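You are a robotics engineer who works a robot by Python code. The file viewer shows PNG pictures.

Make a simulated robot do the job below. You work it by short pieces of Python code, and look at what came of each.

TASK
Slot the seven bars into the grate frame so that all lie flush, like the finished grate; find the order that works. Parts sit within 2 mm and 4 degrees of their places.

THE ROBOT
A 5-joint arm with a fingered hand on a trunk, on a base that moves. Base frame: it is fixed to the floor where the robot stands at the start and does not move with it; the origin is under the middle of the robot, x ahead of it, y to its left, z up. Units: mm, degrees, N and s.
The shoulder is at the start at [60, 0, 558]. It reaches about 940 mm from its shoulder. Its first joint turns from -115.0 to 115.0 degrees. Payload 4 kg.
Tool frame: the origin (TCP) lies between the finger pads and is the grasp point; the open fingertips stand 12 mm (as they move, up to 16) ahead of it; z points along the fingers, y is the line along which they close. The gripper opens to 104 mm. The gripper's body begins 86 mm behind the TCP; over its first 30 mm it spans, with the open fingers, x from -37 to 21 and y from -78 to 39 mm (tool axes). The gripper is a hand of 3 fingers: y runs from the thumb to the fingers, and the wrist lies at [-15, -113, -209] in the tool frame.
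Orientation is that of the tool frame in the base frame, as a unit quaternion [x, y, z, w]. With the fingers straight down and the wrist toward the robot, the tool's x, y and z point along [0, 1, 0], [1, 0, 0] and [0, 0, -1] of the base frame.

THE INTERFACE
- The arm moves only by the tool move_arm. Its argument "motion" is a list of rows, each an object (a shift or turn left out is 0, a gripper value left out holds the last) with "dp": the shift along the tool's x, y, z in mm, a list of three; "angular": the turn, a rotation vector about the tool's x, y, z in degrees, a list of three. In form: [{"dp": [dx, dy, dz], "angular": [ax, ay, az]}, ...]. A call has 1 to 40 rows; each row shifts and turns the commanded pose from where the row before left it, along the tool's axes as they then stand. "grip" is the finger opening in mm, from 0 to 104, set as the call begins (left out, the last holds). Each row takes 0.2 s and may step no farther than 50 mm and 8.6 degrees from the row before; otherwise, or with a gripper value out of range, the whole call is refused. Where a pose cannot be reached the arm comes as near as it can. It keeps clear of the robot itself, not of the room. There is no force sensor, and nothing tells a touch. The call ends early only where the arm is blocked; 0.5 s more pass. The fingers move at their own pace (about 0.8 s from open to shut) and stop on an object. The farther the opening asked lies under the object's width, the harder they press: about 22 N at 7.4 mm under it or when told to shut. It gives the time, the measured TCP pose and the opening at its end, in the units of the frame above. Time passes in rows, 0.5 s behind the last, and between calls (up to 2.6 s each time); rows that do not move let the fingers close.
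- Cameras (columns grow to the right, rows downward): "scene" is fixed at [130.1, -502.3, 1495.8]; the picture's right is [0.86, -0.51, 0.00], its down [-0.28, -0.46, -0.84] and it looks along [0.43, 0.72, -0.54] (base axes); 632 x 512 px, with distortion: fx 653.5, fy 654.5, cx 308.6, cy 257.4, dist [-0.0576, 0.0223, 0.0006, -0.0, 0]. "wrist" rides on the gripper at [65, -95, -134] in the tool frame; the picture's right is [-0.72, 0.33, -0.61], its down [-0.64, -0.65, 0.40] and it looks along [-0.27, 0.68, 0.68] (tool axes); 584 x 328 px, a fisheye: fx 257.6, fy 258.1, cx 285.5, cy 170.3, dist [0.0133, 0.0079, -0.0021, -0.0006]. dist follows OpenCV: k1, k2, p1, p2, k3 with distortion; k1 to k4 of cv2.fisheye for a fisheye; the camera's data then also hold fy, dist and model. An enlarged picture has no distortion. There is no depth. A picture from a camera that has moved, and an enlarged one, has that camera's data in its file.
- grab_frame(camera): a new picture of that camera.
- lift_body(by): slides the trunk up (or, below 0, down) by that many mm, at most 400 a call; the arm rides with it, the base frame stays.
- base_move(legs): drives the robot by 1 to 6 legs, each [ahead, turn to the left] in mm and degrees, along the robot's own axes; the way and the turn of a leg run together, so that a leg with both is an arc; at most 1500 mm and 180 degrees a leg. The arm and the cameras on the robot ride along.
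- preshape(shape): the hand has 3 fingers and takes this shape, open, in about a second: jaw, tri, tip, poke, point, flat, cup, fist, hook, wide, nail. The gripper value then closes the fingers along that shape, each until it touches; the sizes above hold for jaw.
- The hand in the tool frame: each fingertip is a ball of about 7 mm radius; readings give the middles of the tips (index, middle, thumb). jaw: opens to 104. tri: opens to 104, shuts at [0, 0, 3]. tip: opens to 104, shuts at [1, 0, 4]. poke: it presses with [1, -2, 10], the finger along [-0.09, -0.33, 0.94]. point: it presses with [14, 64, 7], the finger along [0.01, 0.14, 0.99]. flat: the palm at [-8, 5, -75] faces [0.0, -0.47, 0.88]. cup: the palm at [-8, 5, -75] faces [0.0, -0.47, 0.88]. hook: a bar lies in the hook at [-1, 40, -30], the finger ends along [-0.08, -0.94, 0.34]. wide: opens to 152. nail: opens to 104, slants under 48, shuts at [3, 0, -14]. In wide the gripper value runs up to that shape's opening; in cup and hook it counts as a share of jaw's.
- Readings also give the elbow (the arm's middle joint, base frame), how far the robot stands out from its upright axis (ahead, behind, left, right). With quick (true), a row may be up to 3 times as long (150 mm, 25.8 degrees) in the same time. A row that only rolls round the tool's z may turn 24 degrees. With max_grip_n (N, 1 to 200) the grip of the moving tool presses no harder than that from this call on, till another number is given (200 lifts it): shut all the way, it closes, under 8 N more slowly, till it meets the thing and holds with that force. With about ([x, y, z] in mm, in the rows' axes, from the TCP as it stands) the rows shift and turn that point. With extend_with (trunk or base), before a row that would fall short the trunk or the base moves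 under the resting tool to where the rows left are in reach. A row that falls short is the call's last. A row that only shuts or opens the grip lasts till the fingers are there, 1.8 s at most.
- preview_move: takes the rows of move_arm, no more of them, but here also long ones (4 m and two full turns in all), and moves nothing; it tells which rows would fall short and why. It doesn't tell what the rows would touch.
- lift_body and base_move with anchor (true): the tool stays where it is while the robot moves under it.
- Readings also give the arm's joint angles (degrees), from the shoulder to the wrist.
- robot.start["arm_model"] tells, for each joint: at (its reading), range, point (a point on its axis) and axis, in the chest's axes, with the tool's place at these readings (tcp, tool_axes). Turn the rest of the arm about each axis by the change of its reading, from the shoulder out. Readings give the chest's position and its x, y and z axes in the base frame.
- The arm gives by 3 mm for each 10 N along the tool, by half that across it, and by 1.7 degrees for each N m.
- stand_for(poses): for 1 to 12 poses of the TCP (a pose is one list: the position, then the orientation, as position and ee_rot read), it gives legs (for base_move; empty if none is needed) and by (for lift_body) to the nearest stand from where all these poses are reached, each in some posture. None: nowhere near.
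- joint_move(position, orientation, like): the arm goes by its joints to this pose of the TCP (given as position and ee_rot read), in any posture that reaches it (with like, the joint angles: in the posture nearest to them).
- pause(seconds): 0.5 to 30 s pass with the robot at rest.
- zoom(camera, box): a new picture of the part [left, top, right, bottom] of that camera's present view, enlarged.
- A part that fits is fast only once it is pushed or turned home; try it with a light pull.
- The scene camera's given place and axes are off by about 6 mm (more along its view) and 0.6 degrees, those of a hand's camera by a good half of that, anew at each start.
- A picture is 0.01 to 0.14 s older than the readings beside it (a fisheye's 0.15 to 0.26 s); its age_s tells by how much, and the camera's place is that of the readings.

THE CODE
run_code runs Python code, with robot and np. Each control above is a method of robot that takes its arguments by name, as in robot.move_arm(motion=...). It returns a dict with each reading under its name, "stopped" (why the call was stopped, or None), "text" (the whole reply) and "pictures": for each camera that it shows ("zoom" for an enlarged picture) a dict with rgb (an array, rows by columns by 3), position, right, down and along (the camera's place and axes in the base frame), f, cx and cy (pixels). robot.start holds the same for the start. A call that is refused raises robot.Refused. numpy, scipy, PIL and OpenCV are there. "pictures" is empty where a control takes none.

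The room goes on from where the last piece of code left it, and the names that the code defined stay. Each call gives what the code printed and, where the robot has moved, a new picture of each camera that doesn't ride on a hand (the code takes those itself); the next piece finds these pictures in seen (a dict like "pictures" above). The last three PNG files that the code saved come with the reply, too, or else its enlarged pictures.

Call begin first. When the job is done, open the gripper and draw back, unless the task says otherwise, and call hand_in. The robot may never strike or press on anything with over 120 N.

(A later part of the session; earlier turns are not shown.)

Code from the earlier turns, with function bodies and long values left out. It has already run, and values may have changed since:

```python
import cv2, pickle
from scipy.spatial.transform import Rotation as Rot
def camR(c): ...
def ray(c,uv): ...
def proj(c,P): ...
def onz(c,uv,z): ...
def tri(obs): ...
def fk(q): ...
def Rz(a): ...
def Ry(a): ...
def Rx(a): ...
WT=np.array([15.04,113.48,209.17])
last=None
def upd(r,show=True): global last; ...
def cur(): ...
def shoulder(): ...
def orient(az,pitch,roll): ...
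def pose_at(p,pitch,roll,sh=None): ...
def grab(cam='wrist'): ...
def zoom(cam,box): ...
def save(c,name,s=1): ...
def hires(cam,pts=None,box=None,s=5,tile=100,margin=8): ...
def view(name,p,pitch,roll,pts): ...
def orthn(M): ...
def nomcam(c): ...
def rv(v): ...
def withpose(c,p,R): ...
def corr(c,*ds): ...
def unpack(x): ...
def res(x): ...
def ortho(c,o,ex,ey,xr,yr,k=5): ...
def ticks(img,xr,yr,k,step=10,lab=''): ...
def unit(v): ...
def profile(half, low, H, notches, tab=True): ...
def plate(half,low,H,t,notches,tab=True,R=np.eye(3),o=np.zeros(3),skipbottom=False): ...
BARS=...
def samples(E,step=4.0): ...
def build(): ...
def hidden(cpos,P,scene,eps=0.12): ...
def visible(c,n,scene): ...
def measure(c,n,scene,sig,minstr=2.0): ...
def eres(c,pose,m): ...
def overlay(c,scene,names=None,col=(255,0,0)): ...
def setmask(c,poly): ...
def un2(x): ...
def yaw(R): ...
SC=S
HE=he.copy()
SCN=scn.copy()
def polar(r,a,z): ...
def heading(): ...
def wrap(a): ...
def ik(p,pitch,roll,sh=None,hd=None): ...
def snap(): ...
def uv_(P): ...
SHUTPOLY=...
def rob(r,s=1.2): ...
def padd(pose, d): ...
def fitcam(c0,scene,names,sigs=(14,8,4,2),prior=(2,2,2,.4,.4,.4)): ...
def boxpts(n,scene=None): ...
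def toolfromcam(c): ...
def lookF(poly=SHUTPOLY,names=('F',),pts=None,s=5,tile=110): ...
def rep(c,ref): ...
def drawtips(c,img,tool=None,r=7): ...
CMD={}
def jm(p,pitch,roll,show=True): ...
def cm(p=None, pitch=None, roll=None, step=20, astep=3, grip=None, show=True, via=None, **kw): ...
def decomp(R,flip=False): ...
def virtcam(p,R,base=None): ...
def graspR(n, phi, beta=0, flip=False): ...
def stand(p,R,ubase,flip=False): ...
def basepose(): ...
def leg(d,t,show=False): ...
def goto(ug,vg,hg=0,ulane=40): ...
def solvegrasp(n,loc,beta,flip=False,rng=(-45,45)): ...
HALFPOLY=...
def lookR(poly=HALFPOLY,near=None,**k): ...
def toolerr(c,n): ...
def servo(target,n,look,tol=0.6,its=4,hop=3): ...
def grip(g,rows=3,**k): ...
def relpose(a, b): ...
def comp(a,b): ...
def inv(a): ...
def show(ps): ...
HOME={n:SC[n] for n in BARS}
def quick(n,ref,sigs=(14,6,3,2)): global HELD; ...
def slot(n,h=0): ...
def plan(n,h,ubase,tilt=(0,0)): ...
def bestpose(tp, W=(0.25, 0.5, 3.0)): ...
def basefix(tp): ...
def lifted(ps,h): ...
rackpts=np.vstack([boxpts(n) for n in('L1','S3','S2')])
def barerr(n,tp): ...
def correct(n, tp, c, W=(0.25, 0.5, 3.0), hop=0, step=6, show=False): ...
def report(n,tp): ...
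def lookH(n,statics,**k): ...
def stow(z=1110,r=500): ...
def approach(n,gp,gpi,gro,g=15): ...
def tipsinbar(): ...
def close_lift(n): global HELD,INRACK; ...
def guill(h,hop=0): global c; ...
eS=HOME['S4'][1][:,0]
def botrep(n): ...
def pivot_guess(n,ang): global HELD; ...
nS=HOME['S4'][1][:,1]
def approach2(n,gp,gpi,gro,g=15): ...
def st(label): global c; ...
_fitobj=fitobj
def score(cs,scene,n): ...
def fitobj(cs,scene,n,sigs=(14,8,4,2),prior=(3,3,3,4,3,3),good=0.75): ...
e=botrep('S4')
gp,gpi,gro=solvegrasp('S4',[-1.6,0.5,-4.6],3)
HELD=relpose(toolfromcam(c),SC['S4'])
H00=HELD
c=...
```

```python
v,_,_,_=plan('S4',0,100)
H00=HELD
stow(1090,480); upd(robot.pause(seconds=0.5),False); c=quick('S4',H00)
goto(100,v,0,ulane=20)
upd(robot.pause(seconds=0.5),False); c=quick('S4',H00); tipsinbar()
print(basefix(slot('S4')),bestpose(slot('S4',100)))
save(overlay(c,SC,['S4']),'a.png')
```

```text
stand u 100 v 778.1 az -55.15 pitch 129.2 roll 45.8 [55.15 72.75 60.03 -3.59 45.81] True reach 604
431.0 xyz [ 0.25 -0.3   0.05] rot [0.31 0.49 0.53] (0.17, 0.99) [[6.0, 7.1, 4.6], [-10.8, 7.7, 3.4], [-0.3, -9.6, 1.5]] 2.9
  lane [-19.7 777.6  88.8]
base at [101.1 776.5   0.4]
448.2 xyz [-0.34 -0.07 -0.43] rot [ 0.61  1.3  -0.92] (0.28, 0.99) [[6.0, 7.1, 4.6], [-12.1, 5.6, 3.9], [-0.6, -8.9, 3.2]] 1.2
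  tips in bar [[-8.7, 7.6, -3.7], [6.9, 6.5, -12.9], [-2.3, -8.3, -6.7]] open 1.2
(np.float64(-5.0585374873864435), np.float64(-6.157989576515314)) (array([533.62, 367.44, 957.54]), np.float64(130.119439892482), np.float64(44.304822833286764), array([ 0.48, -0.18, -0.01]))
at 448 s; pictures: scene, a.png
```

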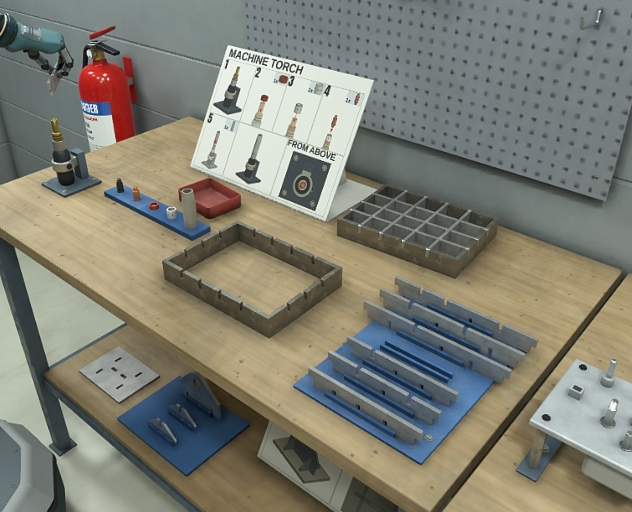

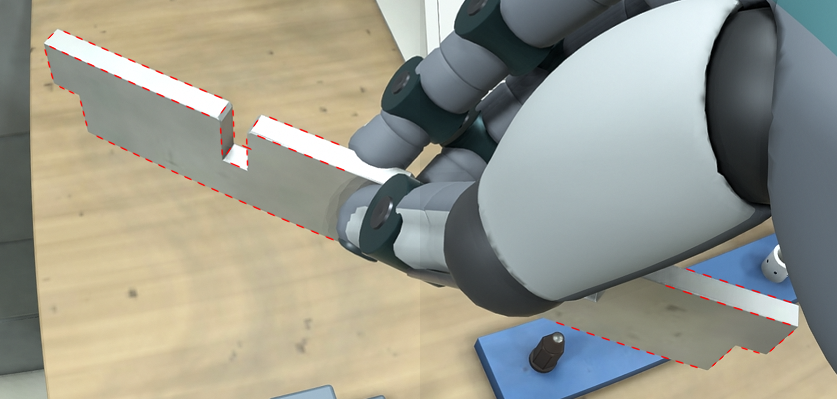

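```python
HANDCAPS=[([6,8,4],[6,22,-12],9.5),([6,22,-12],[5,32,-35],11),([5,32,-35],[4,25,-85],13),([-11,8,4],[-12,22,-12],9.5),([-12,22,-12],[-14,32,-35],11),([-14,32,-35],[-18,25,-85],13),
 ([0,-9,3],[0,-22,-15],11),([0,-22,-15],[0,-38,-45],13),([0,-38,-45],[-3,-50,-95],20),([-8,0,-95],[-15,-70,-150],48),([-15,-70,-150],[-15,-113,-209],62),([65,-95,-134],[0,-70,-140],25)]
def scenemask(c,tl):
    m=np.zeros(c['rgb'].shape[:2],np.uint8)
    caps=[(tl[0]+tl[1]@np.array(a,float),tl[0]+tl[1]@np.array(b,float),r) for a,b,r in HANDCAPS]
    el=np.array(last['elbow']); caps+=[(tl[0]-tl[1]@WT,el,70),(el,shoulder(),80)]
    for a,b,r in caps:
        for t in np.linspace(0,1,14):
            P=a+(b-a)*t; dist=(P-c['position'])@c['along']
            if dist<120: continue
            u=proj(c,P)[0]
            if np.abs(u).max()<2e4: cv2.circle(m,(int(u[0]),int(u[1])),int(r*c['f']/dist),1,-1)
    c['mask']=m>0
PLACED=[]
def sceneview(tl,pts):
    c=hires('scene',pts,s=6,tile=95,margin=8); c=corr(c,SCN); scenemask(c,tl); c['fl']=c['rgb'].astype(np.float32); return c
def look2(n,use_scene=True,s=4,tile=130):
    global HELD
    upd(robot.pause(seconds=0.5),False)
    SC[n]=comp(cur(),HELD); pts=np.vstack([boxpts(n),boxpts('F')])
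    c=hires('wrist',pts,s=s,tile=tile,margin=10); setmask(c,SHUTPOLY); c=corr(c,HE); c['fl']=c['rgb'].astype(np.float32)
    SC[n]=comp(toolfromcam(c),HELD)
    c=fitcam(c,SC,['F']+PLACED); SC[n]=comp(toolfromcam(c),HELD)
    SC[n],info=fitobj([c],SC,n); c=fitcam(c,SC,['F']+PLACED,sigs=(3,2)); SC[n],info=fitobj([c],SC,n)
    print(' wrist',c['fit'],info,end=''); report(n,slot(n)); cs=None
    if use_scene:
        cs=sceneview(toolfromcam(c),pts)
        if len(visible(cs,'F',SC))>60 and len(visible(cs,n,SC))>15:
            cs=fitcam(cs,SC,['F']+PLACED,sigs=(3,2),prior=(1,1,1,.05,.05,.05))
            SC[n],info=_fitobj([c,cs],SC,n,(4,2)); print(' both ',cs['fit'],info[:4],end=''); report(n,slot(n))
    h=relpose(toolfromcam(c),SC[n]); print('   in-hand change',show(relpose(HELD,h))); HELD=h
    return c,cs
def pics(n,c,cs,s=0.8):
    save(overlay(c,SC,['F',n]+PLACED),'a.png',s)
    if cs is not None: save(overlay(cs,SC,['F',n]+PLACED),'b.png',1)
p,pi_,ro,er=bestpose(slot('S4',220)); jm(p,pi_,ro)
p,pi_,ro,er=bestpose(slot('S4',50)); cm(p,pi_,ro,step=15)
c,cs=look2('S4'); print(basefix(slot('S4')),bestpose(slot('S4',20))); pics('S4',c,cs)
```

```text
t 450.6 pos [534.8, 367.3, 1079.0] grip 1.9 q [55.5, 43.7, 74.9, 11.8, 44.5] base [-158.9, 768.6, 19.7] chest [-157.4, 767.7, 1158.8] stop None
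t 453.4 pos [534.8, 365.1, 908.9] grip 2.3 q [55.6, 60.1, 74.5, -4.4, 44.4] base [-158.9, 768.7, 19.7] chest [-157.5, 767.9, 1158.8] stop None
 wrist (300, 301, 0.48, 0.91) (105, 108, 0.16, 0.97, np.float64(0.82))  t 453.9  along -1.05 | across L 0.46 R 2.64 | height L 50.0 R 52.7 | rot [ 1.28 -0.82  0.67]
 both  (649, 662, 0.4, 0.94) (244, 250, 0.67, 0.94)  t 453.9  along -0.76 | across L -0.19 R 2.88 | height L 50.9 R 52.4 | rot [ 1.05 -0.45  0.93]
   in-hand change xyz [ 0.25 -0.34  0.03] rot [ 0.64 -0.06  1.11]
(np.float64(5.0640773122764795), np.float64(6.109253045240708)) (array([533.95, 367.  , 877.49]), np.float64(131.21414345135133), np.float64(45.95049111544544), array([-0.48,  0.18,  0.01]))
at 454 s; pictures: scene, a.png, b.png
```

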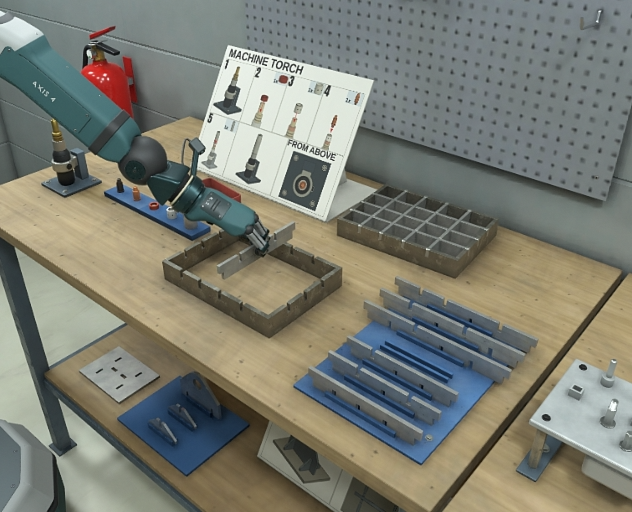

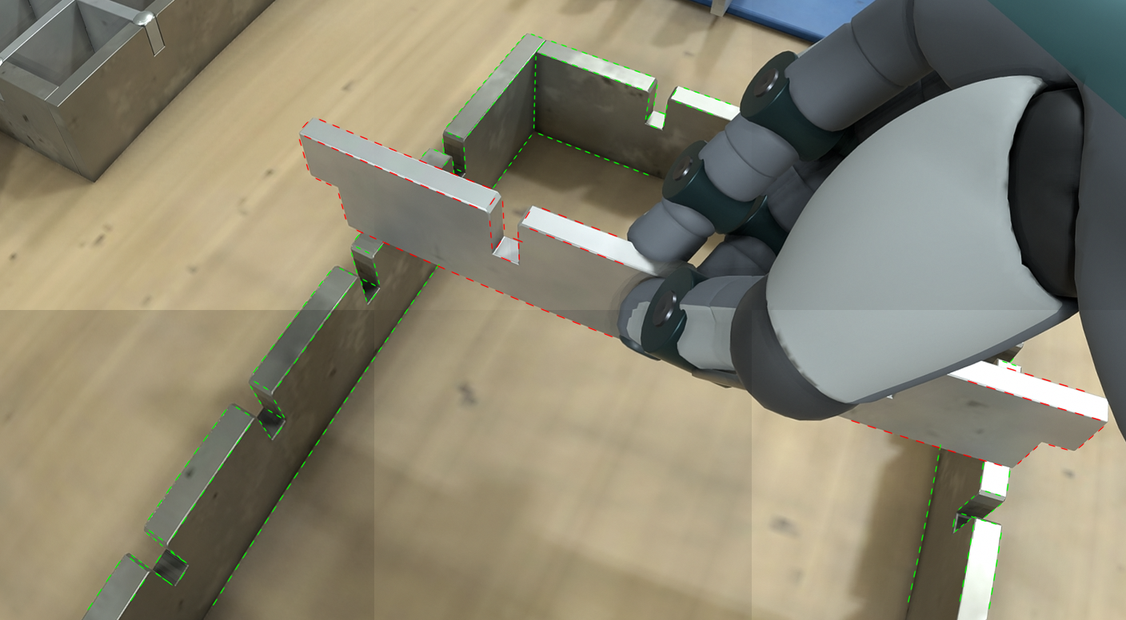

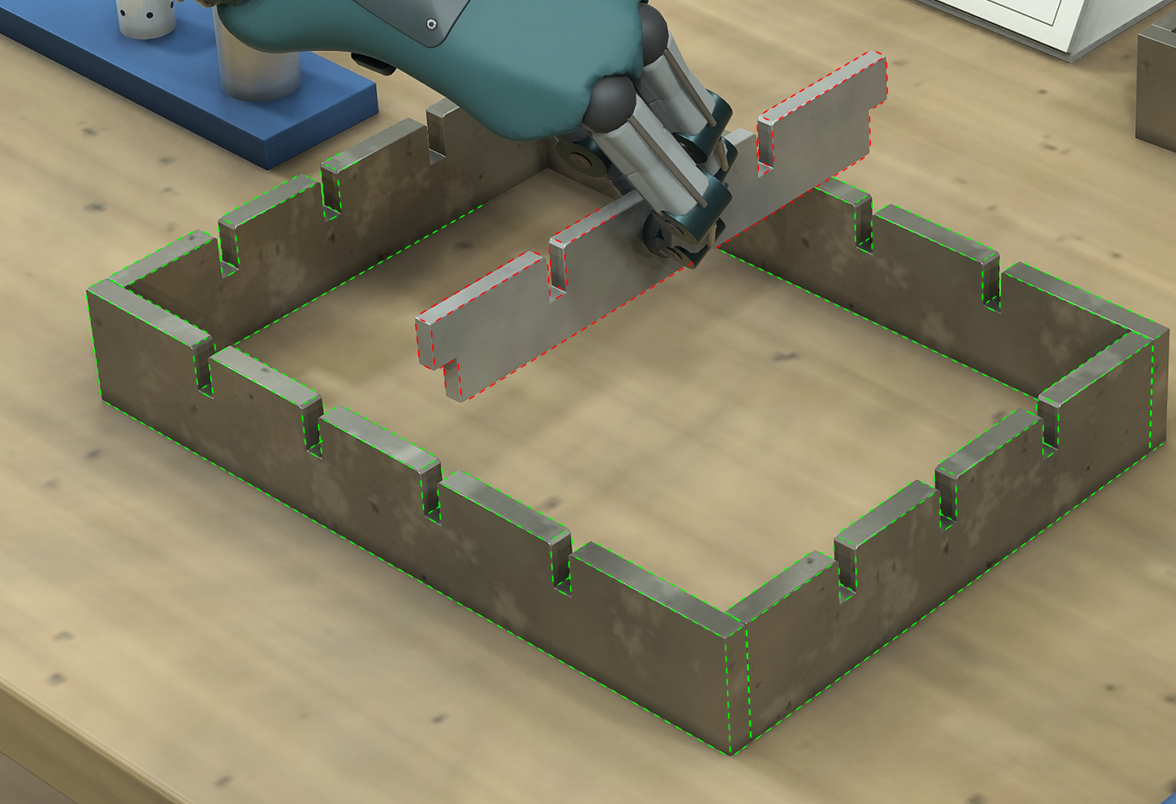

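```python
def align(n,h,tol_along,tol_across,its=5,hop=2.5,use_scene=True,W=(0.25,0.5,3.0)):
    global c,cs
    for it in range(its):
        d,r=barerr(n,slot(n))
        if abs(d[1,0])<tol_along and np.abs(d[:,1]).max()<tol_across and abs(d[1,2]-h)<1.5: return True
        correct(n,slot(n,h),c,W=W,hop=hop if abs(d[1,2]-h)<3 else 0,step=5)
        c,cs=look2(n,use_scene)
    d,r=barerr(n,slot(n))
    return abs(d[1,0])<tol_along and np.abs(d[:,1]).max()<tol_across
ok=align('S4',33,0.45,1.0); print(ok)
if ok:
    ok=align('S4',18.5,0.6,0.6); print(ok)
pics('S4',c,cs)
```

```text
wrist (308, 312, 0.41, 0.93) (107, 108, 0.2, 0.95, np.float64(0.8))  t 455.7  along -0.37 | across L 0.53 R -2.00 | height L 30.8 R 31.8 | rot [-0.42 -0.3  -0.76]
 both  (633, 647, 0.4, 0.93) (243, 248, 0.58, 0.94)  t 455.7  along -0.15 | across L 0.09 R -1.74 | height L 31.4 R 31.3 | rot [-0.62  0.02 -0.55]
   in-hand change xyz [-0.19  0.1   0.  ] rot [-0.54 -0.04 -0.58]
 wrist (306, 312, 0.4, 0.92) (107, 108, 0.17, 0.97, np.float64(0.81))  t 456.9  along -0.29 | across L -0.08 R -0.23 | height L 32.6 R 34.1 | rot [ 0.71 -0.48 -0.04]
 both  (628, 644, 0.41, 0.93) (245, 249, 0.59, 0.96)  t 456.9  along -0.02 | across L -0.59 R -0.04 | height L 33.2 R 33.9 | rot [ 0.53 -0.18  0.17]
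   in-hand change xyz [ 0.07 -0.03  0.03] rot [-0.05 -0.01  0.01]
True
 wrist (311, 315, 0.39, 0.92) (105, 108, 0.18, 0.96, np.float64(0.81))  t 458.7  along -0.45 | across L 0.99 R 0.47 | height L 16.7 R 18.7 | rot [ 0.71 -0.58 -0.15]
 both  (614, 628, 0.4, 0.94) (236, 244, 0.51, 0.94)  t 458.7  along -0.18 | across L 0.50 R 0.70 | height L 17.4 R 18.3 | rot [ 0.58 -0.26  0.06]
   in-hand change xyz [-0.01 -0.03  0.01] rot [ 0.06 -0.07 -0.11]
 wrist (310, 316, 0.41, 0.91) (106, 108, 0.15, 0.97, np.float64(0.83))  t 459.9  along -0.15 | across L 1.14 R -1.36 | height L 18.0 R 18.7 | rot [ 0.33 -0.22 -0.75]
 both  (617, 631, 0.4, 0.93) (235, 244, 0.53, 0.93)  t 459.9  along 0.11 | across L 0.60 R -1.00 | height L 18.7 R 18.1 | rot [ 0.19  0.19 -0.48]
   in-hand change xyz [-0.09  0.06 -0.04] rot [-0.06  0.03 -0.01]
 wrist (310, 315, 0.37, 0.91) (106, 108, 0.17, 0.95, np.float64(0.82))  t 461.1  along 0.14 | across L 0.14 R -0.55 | height L 18.1 R 20.1 | rot [ 0.64 -0.58 -0.21]
 both  (621, 633, 0.4, 0.94) (236, 244, 0.49, 0.94)  t 461.1  along 0.38 | across L -0.25 R -0.24 | height L 18.7 R 19.6 | rot [ 0.46 -0.27  0.01]
   in-hand change xyz [-0.01  0.07 -0.11] rot [-0.03 -0.02 -0.01]
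True
at 461 s; pictures: scene, a.png, b.png
```

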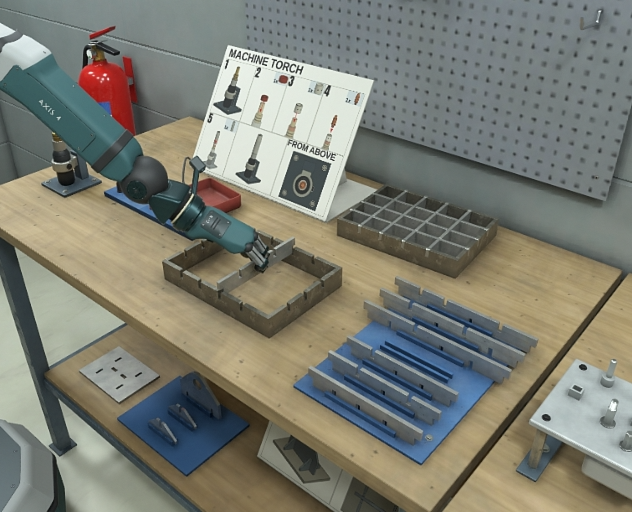

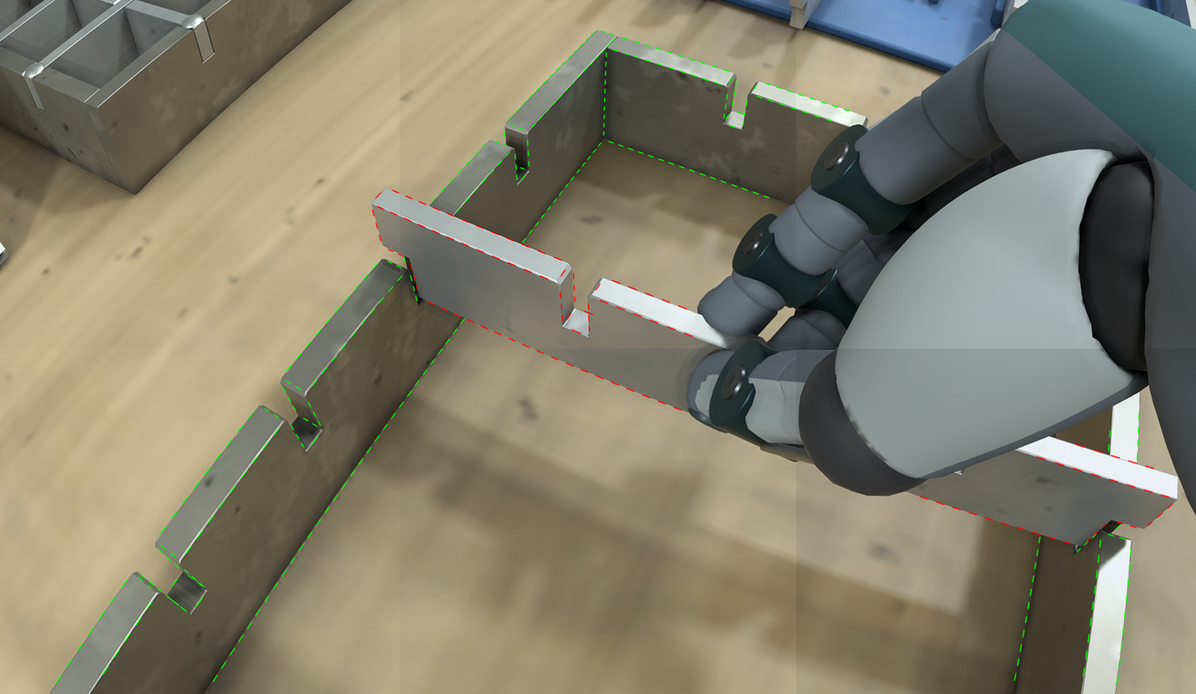

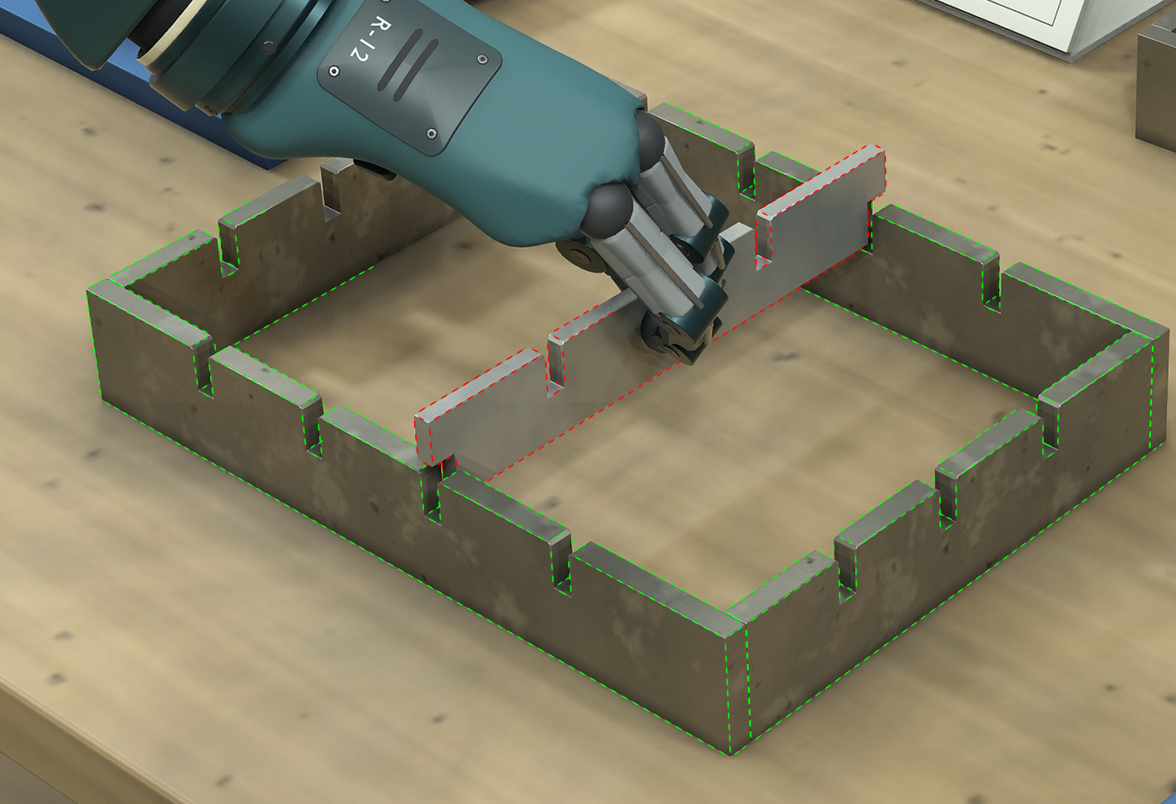

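```python
def down(dz,step=2.0,d=None):
    # pure shift, orientation kept on the reachable set
    cm(CMD['p']-[0,0,dz]+(0 if d is None else d),step=step,show=False)
down(7.5); c,cs=look2('S4'); d,r=barerr('S4',slot('S4'))
if d[:,2].max()<13.5:
    down(d[1,2]-1.0,step=2.5); c,cs=look2('S4')
pics('S4',c,cs)
```

```text
wrist (311, 319, 0.42, 0.86) (101, 104, 0.21, 0.95, np.float64(0.81))  t 462.7  along -0.04 | across L 0.39 R 0.19 | height L 9.6 R 11.9 | rot [ 1.87 -0.68 -0.05]
 both  (606, 623, 0.4, 0.93) (221, 231, 0.39, 0.94)  t 462.7  along 0.12 | across L 0.04 R 0.35 | height L 10.1 R 11.6 | rot [ 1.77 -0.46  0.1 ]
   in-hand change xyz [ 0.12 -0.31 -0.21] rot [ 1.35 -0.26  0.01]
 wrist (331, 334, 0.46, 0.89) (93, 97, 0.21, 0.97, np.float64(0.82))  t 464.5  along -0.08 | across L 0.16 R -0.36 | height L -0.5 R 0.4 | rot [ 0.72 -0.29 -0.15]
 both  (598, 616, 0.38, 0.93) (208, 222, 0.39, 0.93)  t 464.5  along 0.05 | across L -0.19 R -0.10 | height L -0.1 R 0.0 | rot [ 0.61 -0.03  0.03]
   in-hand change xyz [ 0.02  0.77 -0.13] rot [-1.16  0.39 -0.06]
at 464 s; pictures: scene, a.png, b.png
```

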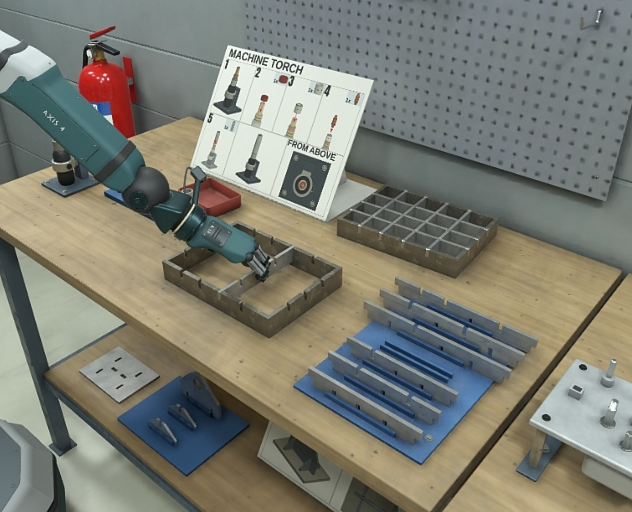

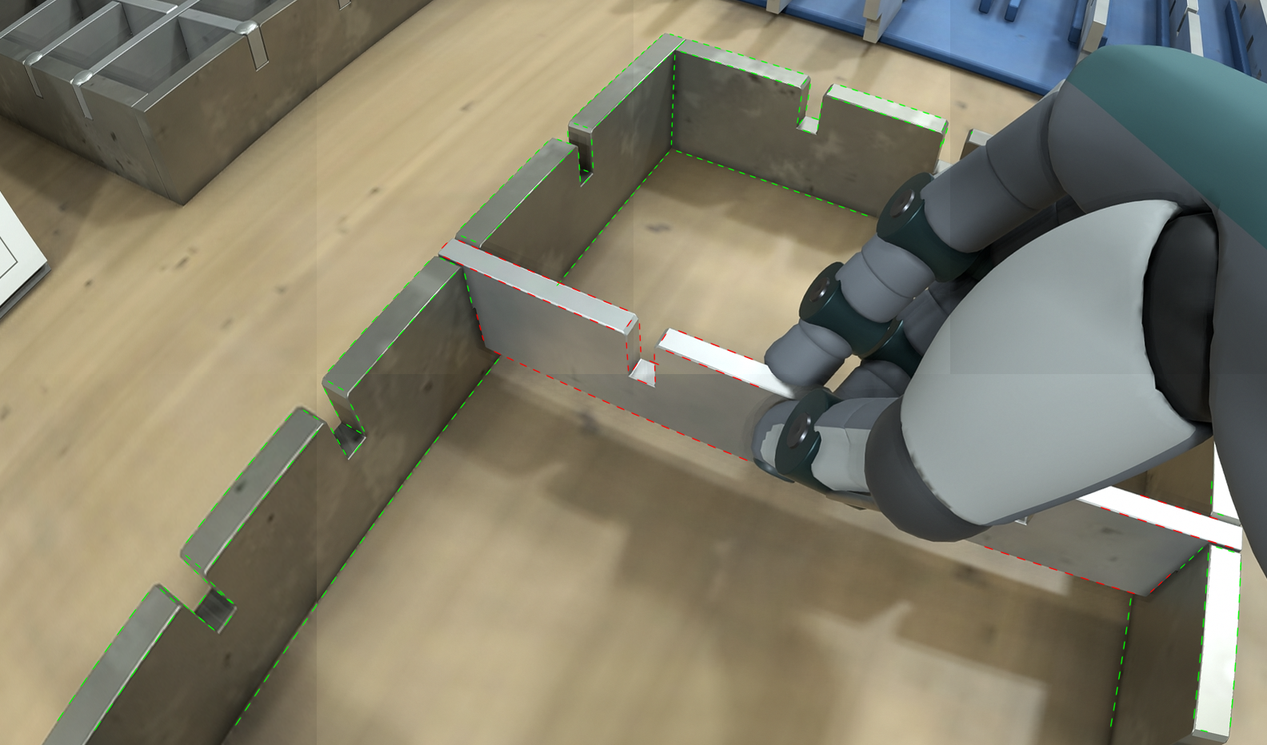

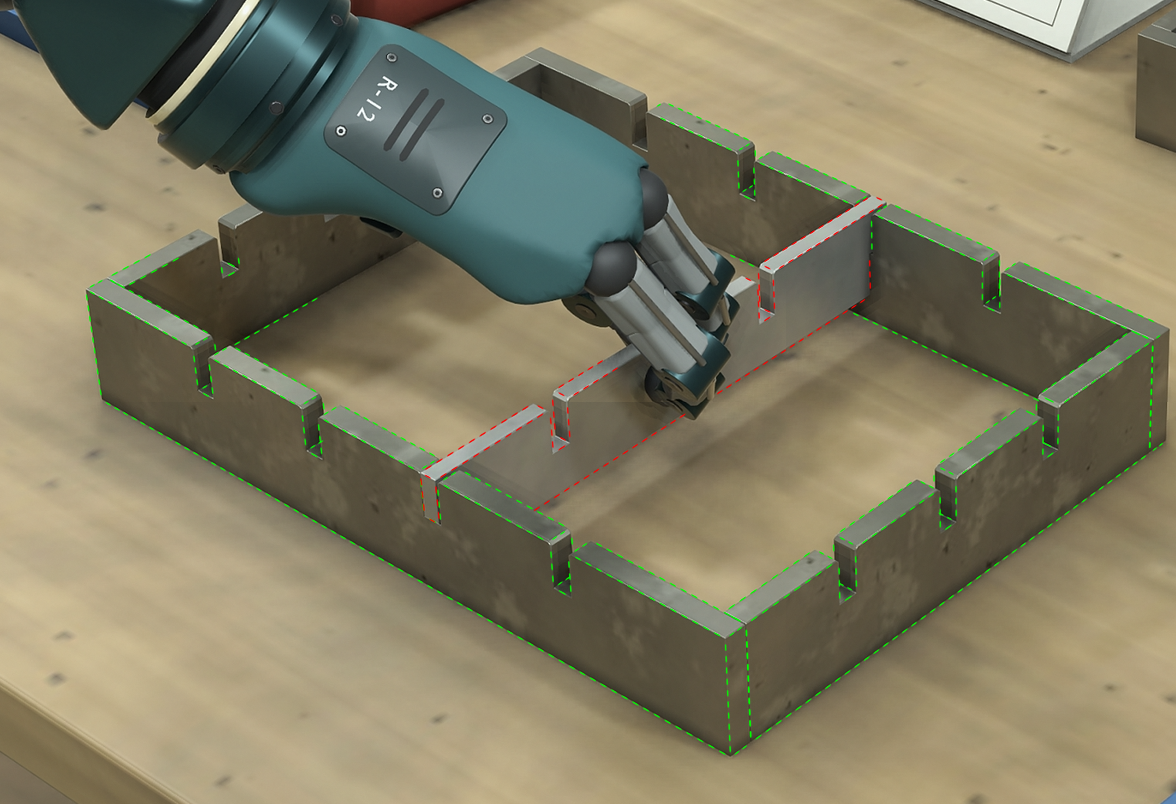

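```python
def release(n,g=15,up=40):
    grip(g,4); cm(CMD['p']+[0,0,up],step=6,show=False); upd(robot.pause(seconds=0.5),False)
    SC[n]=slot(n); pts=boxpts('F')
    c=hires('wrist',pts,s=4,tile=130); setmask(c,HALFPOLY); c=corr(c,HE); c['fl']=c['rgb'].astype(np.float32)
    c=fitcam(c,SC,['F']+PLACED); cams=[c]
    cs=sceneview(toolfromcam(c),pts)
    if len(visible(cs,'F',SC))>60: cs=fitcam(cs,SC,['F']+PLACED,sigs=(3,2),prior=(1,1,1,.05,.05,.05)); cams.append(cs)
    SC[n],info=fitobj(cams,SC,n); print(' released',info,end=''); report(n,slot(n))
    return c,cs
c,cs=release('S4'); pics('S4',c,cs); PLACED.append('S4'); SC['S4']=slot('S4')
INRACK=[k for k in BARS if k not in PLACED]
cm([CMD['p'][0],CMD['p'][1],1090],step=20,show=False)
cm(polar(480,heading()-20,1100),143,0,step=25,astep=4,show=False)
R=graspR('L3',0,3); p=SC['L3'][0]+SC['L3'][1]@[-4.5,0.5,-3]; v=stand(p,R,40)[0]; print(v)
goto(40,v,0,ulane=0)
```

```text
t 466.0 pos [533.5, 368.9, 858.5] grip 15.5 q [55.6, 66.1, 72.3, -8.4, 44.8] base [-158.9, 768.6, 19.7] chest [-157.6, 767.9, 1158.8] stop None
  tips [[6.5, 15.4, 3.3], [-10.5, 14.0, 3.5], [-0.2, -14.9, 2.8]]
 released (273, 282, 0.4, 0.85, np.float64(0.69))  t 468.2  along 0.06 | across L -0.12 R -0.10 | height L -0.3 R -0.2 | rot [ 0.56 -0.01  0.01]
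-161.78290445907948
  lane [   6.1 -155.8  -89.4]
base at [  39.  -152.6    1.2]
at 492 s; pictures: scene, a.png, b.png
```

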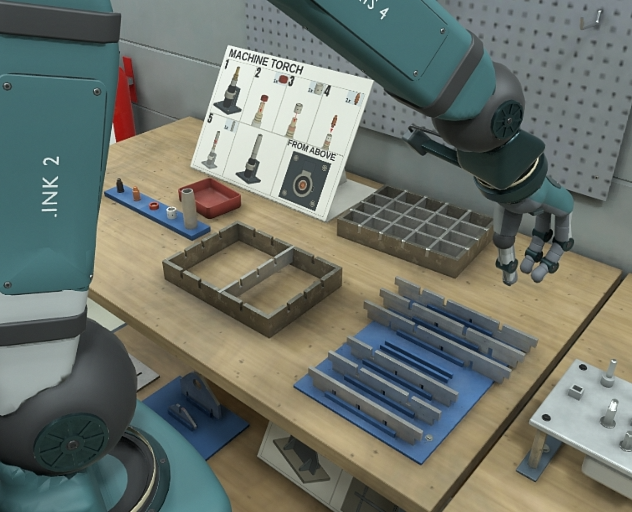

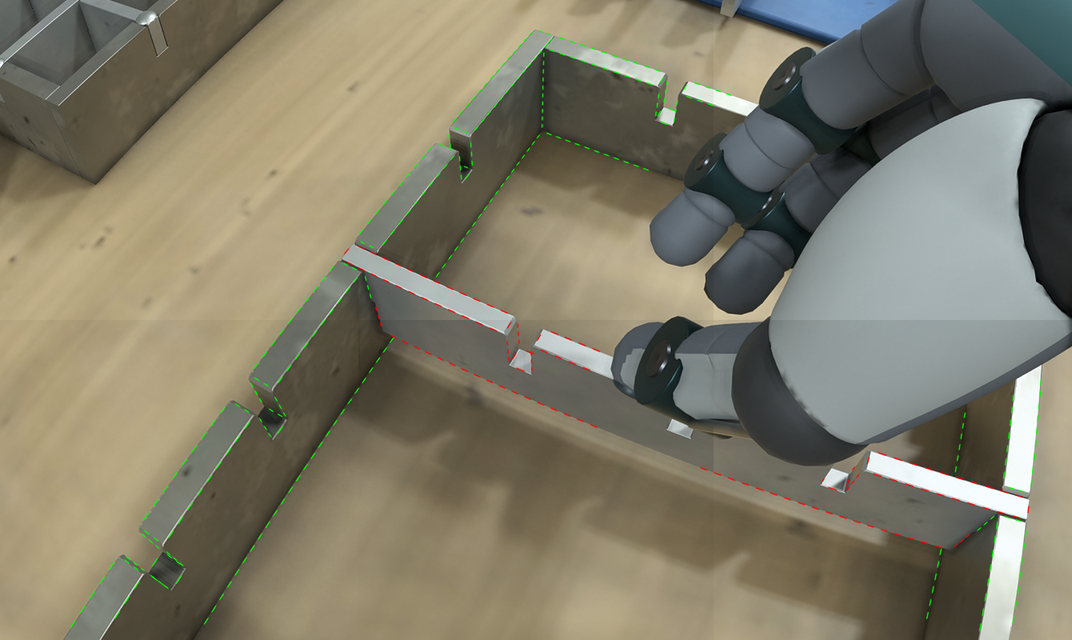

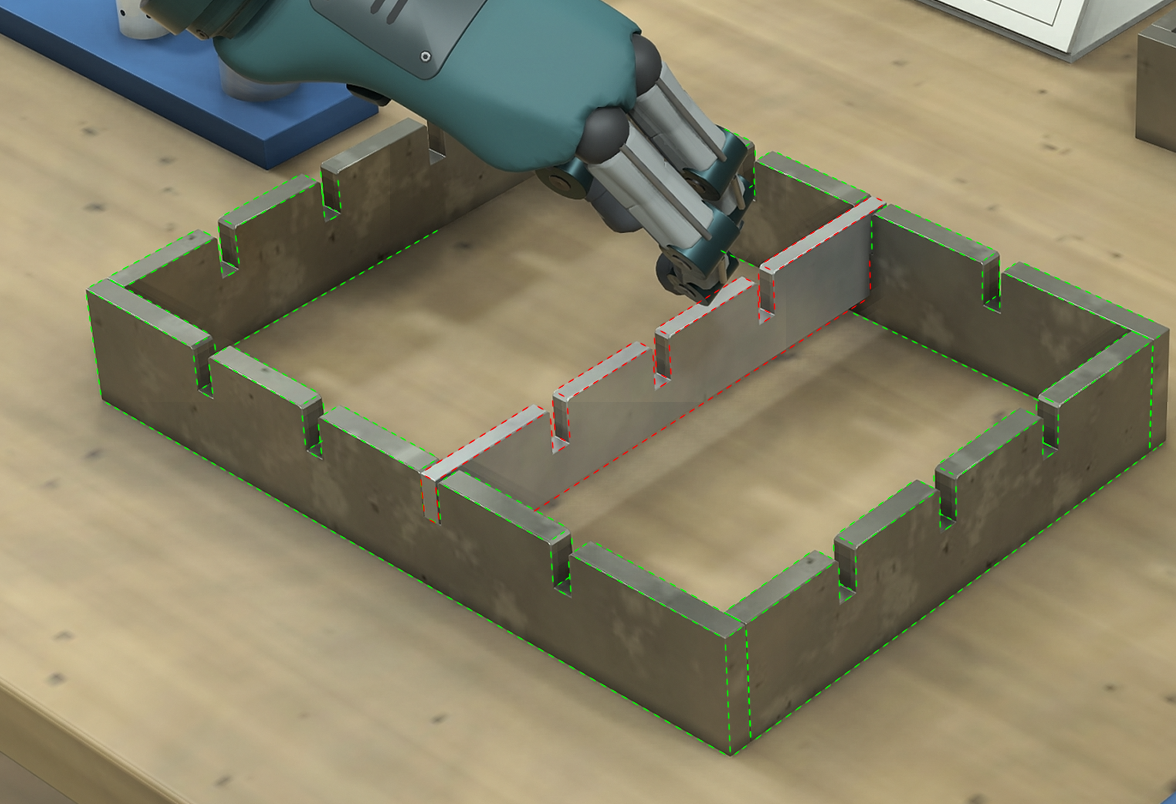

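```python
def pick(n,loc,beta,force=13,flip=False,rng=(-45,45),watch=3,hover=True):
    global c,HELD,INRACK,rackpts,H00
    gp,gpi,gro=solvegrasp(n,loc,beta,flip,rng)
    if hover: jm(gp+[0,0,170],gpi,gro,False)
    cm(gp+[0,0,35],gpi,gro,grip=15,show=False); upd(robot.pause(seconds=0.5),False)
    c=lookR(); ps,info=fitobj([c],SC,n,prior=(3,2,.1,.3,.05,2)); print('  bar vs model',show(relpose(SC[n],ps)),info); SC[n]=HOME[n]=ps
    gp,gpi,gro=solvegrasp(n,loc,beta,flip,rng); cm(gp+[0,0,20],gpi,gro,show=False)
    c=approach2(n,gp,gpi,gro)
    HELD=relpose(toolfromcam(c),SC[n]); INRACK=[k for k in INRACK if k!=n]
    rackpts=np.vstack([boxpts(k) for k in INRACK]+[boxpts(n)])
    grip(0,8,max_grip_n=5); grip(0,5,max_grip_n=force); stt(n,'closed')
    cm(CMD['p']+[0,0,5.5],step=2,show=False); upd(robot.pause(seconds=1.5),False); stt(n,'up5')
    cm(CMD['p']+[0,0,9],step=3,show=False); stt(n,'up14')
    H00=HELD
    for i in range(watch):
        upd(robot.pause(seconds=6),False); c=quick(n,H00,sigs=(20,10,5,2))
        if np.linalg.norm(Rot.from_matrix(H00[1].T@HELD[1]).as_rotvec(degrees=True))>2.5: break
    stt(n,'end')
    save(drawtips(c,overlay(c,SC,[n]+INRACK)),'a.png')
def stt(n,label):
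    global c
    c=lookH(n,(INRACK+['F']) if INRACK else None,pts=rackpts,s=3,tile=170); print(label,show(relpose(HOME[n],SC[n]))); tipsinbar()
pick('L3',[-4.3,0.5,-3.6],3,force=14)
plan('L3',0,0)
```

```text
phi -0.7 az -0.8 pitch 140.0 roll -1.1 (array([ 2.01, 61.48, 76.38,  2.13, -1.12]), np.True_) [array([-10.5,  10.2,  -7.2]), array([ 7. , 10.7, -7.5]), array([ -5. , -10.9,  -7. ])]
  bar vs model xyz [-0.    0.   -0.01] rot [0.17 0.   0.01] (163, 166, 0.43, 0.97, np.float64(0.69))
phi -0.7 az -0.8 pitch 139.8 roll -1.1 (array([ 1.98, 61.63, 76.28,  1.91, -1.09]), np.True_) [array([-10.5,  10.2,  -7.2]), array([ 6.9, 10.7, -7.5]), array([ -5. , -10.9,  -7. ])]
  hover err (array([-0.06,  1.38, -0.99]), array([-0.45,  0.25, -0.18])) (371, 381, 0.59, 0.93)
  err in bar axes [-0.78 -1.33  0.83] (365, 378, 0.62, 0.94)
  err in bar axes [-0.25 -0.02 -0.24] (364, 376, 0.62, 0.92)
t 503.0 pos [768.2, 110.0, 851.1] grip 2.5 q [1.9, 55.4, 88.4, -3.7, -0.8] base [83.2, -134.3, 20.3] chest [86.1, -132.1, 1158.2] stop None
  tips [[6.7, 6.9, 3.7], [-10.7, 7.6, 3.3], [-0.5, -9.4, 2.7]]
t 504.7 pos [768.9, 108.6, 851.9] grip 2.2 q [2.0, 55.4, 88.4, -3.7, -0.8] base [83.2, -134.3, 20.3] chest [86.2, -132.1, 1158.2] stop None
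  tips [[5.3, 7.0, 4.1], [-9.9, 6.5, 3.8], [-0.1, -8.5, 3.3]]
  in-hand change xyz [ 0.15 -0.79  0.42] rot [ 1.28  0.13 -0.55] (161, 161, 0.36, 0.96, np.float64(0.79)) (211, 220, 0.41, 0.91)
closed xyz [ 1.34 -0.63  0.11] rot [ 1.3   0.17 -0.55]
  tips in bar [[-10.0, 8.2, -8.3], [5.2, 7.8, -7.8], [-4.5, -7.3, -7.8]] open 1.9
  in-hand change xyz [-0.05  0.12 -0.21] rot [-1.36  0.48 -0.27] (160, 161, 0.15, 0.96, np.float64(0.84)) (212, 219, 0.4, 0.89)
up5 xyz [0.74 0.22 4.79] rot [-0.05  0.66 -0.82]
  tips in bar [[-10.6, 8.8, -7.3], [7.1, 8.9, -6.4], [-4.4, -7.3, -7.8]] open 1.7
  in-hand change xyz [-0.03  0.08 -0.16] rot [-0.32 -0.25 -0.71] (186, 186, 0.16, 0.96, np.float64(0.85)) (219, 226, 0.38, 0.91)
up14 xyz [ 1.74 -0.61 14.53] rot [-0.36  0.39 -1.57]
  tips in bar [[-10.7, 8.6, -7.0], [7.0, 9.0, -6.2], [-4.3, -7.3, -7.7]] open 1.6
515.8 xyz [ 0.01 -0.14 -0.05] rot [ 0.31 -0.4  -0.14] (0.14, 0.96) [[5.9, 7.6, 3.4], [-10.4, 7.5, 3.7], [-0.1, -8.5, 3.3]] 1.7
521.8 xyz [-0.26 -0.42 -0.09] rot [ 1.45 -1.1  -0.58] (0.14, 0.96) [[5.9, 7.6, 3.4], [-11.0, 6.1, 2.7], [-0.1, -8.5, 3.3]] 1.8
527.8 xyz [ 0.47 -0.34 -0.44] rot [ 0.75  2.58 -2.01] (0.14, 0.95) [[5.7, 7.1, 4.4], [-11.0, 6.1, 2.7], [-0.1, -8.5, 3.3]] 1.9
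  in-hand change xyz [ 0.03  0.03 -0.01] rot [0.   0.04 0.02] (187, 188, 0.15, 0.95, np.float64(0.84)) (221, 228, 0.38, 0.91)
end xyz [ 2.23 -0.97 14.04] rot [ 0.42  2.98 -3.57]
  tips in bar [[-10.9, 8.0, -8.2], [5.7, 7.9, -5.5], [-4.2, -7.3, -7.3]] open 1.9
stand u 0 v 187.0 az -0.17 pitch 140.8 roll -5.4 [  0.17  50.78 100.1  -10.11  -5.44] True reach 448
at 528 s; pictures: scene, a.png
```

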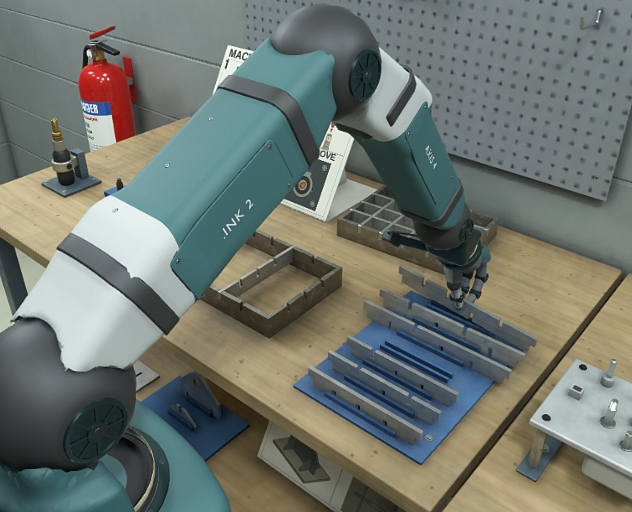

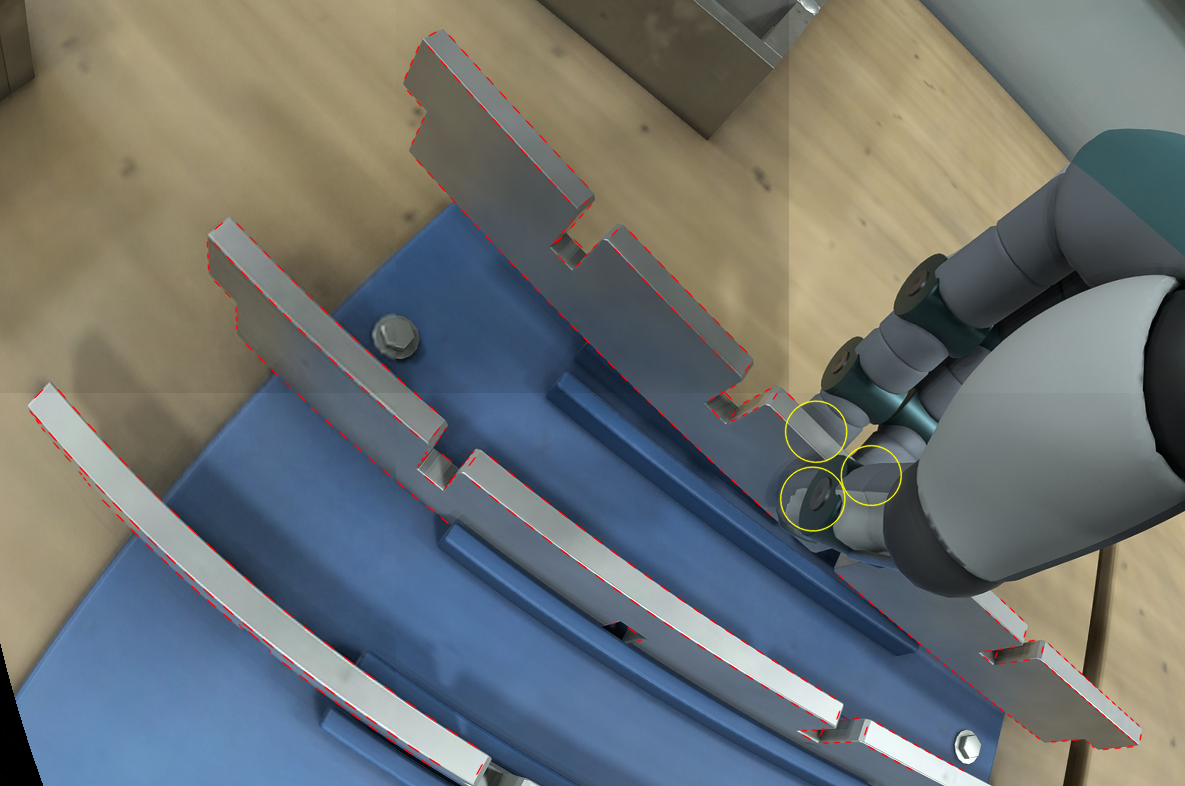

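```python
def carry(n,ubase,hmin=50,ulane=0):
    global c,cs,H00
    H00=HELD
    stow(1060,480); upd(robot.pause(seconds=0.5),False); c=quick(n,H00)
    v,_,_,_=plan(n,0,ubase)
    goto(ubase,v,0,ulane=ulane)
    upd(robot.pause(seconds=0.5),False); c=quick(n,H00); tipsinbar()
    p,pi_,ro,er=bestpose(slot(n,190)); print(basefix(slot(n)),er); jm(p,pi_,ro,False)
    cm(p-[0,0,190-hmin-20],step=15,show=False)
    c,cs=look2(n); print(basefix(slot(n)),bestpose(slot(n,20))); pics(n,c,cs)
carry('L3',10,ulane=-30)
```

```text
534.7 xyz [-0.13  0.66 -0.  ] rot [-0.58 -0.15 -0.58] (0.23, 0.95) [[4.4, 7.7, 3.7], [-10.4, 6.6, 3.0], [-0.5, -7.9, 2.1]] 3.0
stand u 10 v 179.3 az 0.60 pitch 140.2 roll -5.2 [ -0.6   49.95 102.65 -12.41  -5.18] True reach 436
  lane [-32.3 174.   90.2]
base at [ 11.2 173.2   0.5]
548.5 xyz [ 0.18  1.18 -0.52] rot [-3.41  1.65 -0.32] (0.14, 0.96) [[6.3, 7.2, 4.7], [-10.9, 5.7, 2.9], [-0.9, -7.7, 1.8]] 1.4
  tips in bar [[-11.4, 7.3, -7.9], [5.6, 6.6, -4.7], [-3.5, -7.4, -5.8]] open 1.4
(np.float64(27.828934579410106), np.float64(742.1567043187229)) [-0.21  2.37  0.05]
 wrist (449, 469, 0.48, 0.91) (185, 191, 0.24, 0.95, np.float64(0.79))  t 551.9  along -1.15 | across L -1.91 R 1.46 | height L 77.5 R 62.1 | rot [-0.09  3.39  0.75]
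 both  (827, 843, 0.41, 0.91) (325, 336, 0.36, 0.96)  t 551.9  along -1.24 | across L -1.77 R 1.17 | height L 77.3 R 62.5 | rot [-0.14  3.26  0.65]
   in-hand change xyz [ 0.08  0.02 -0.13] rot [0.04 0.64 0.74]
(np.float64(42.15081836986875), np.float64(674.8330299441433)) (array([520.2 , 386.73, 877.94]), np.float64(137.83747854477502), np.float64(-3.4572913443163533), array([-0.42,  3.58,  0.08]))
at 552 s; pictures: scene, a.png, b.png
```

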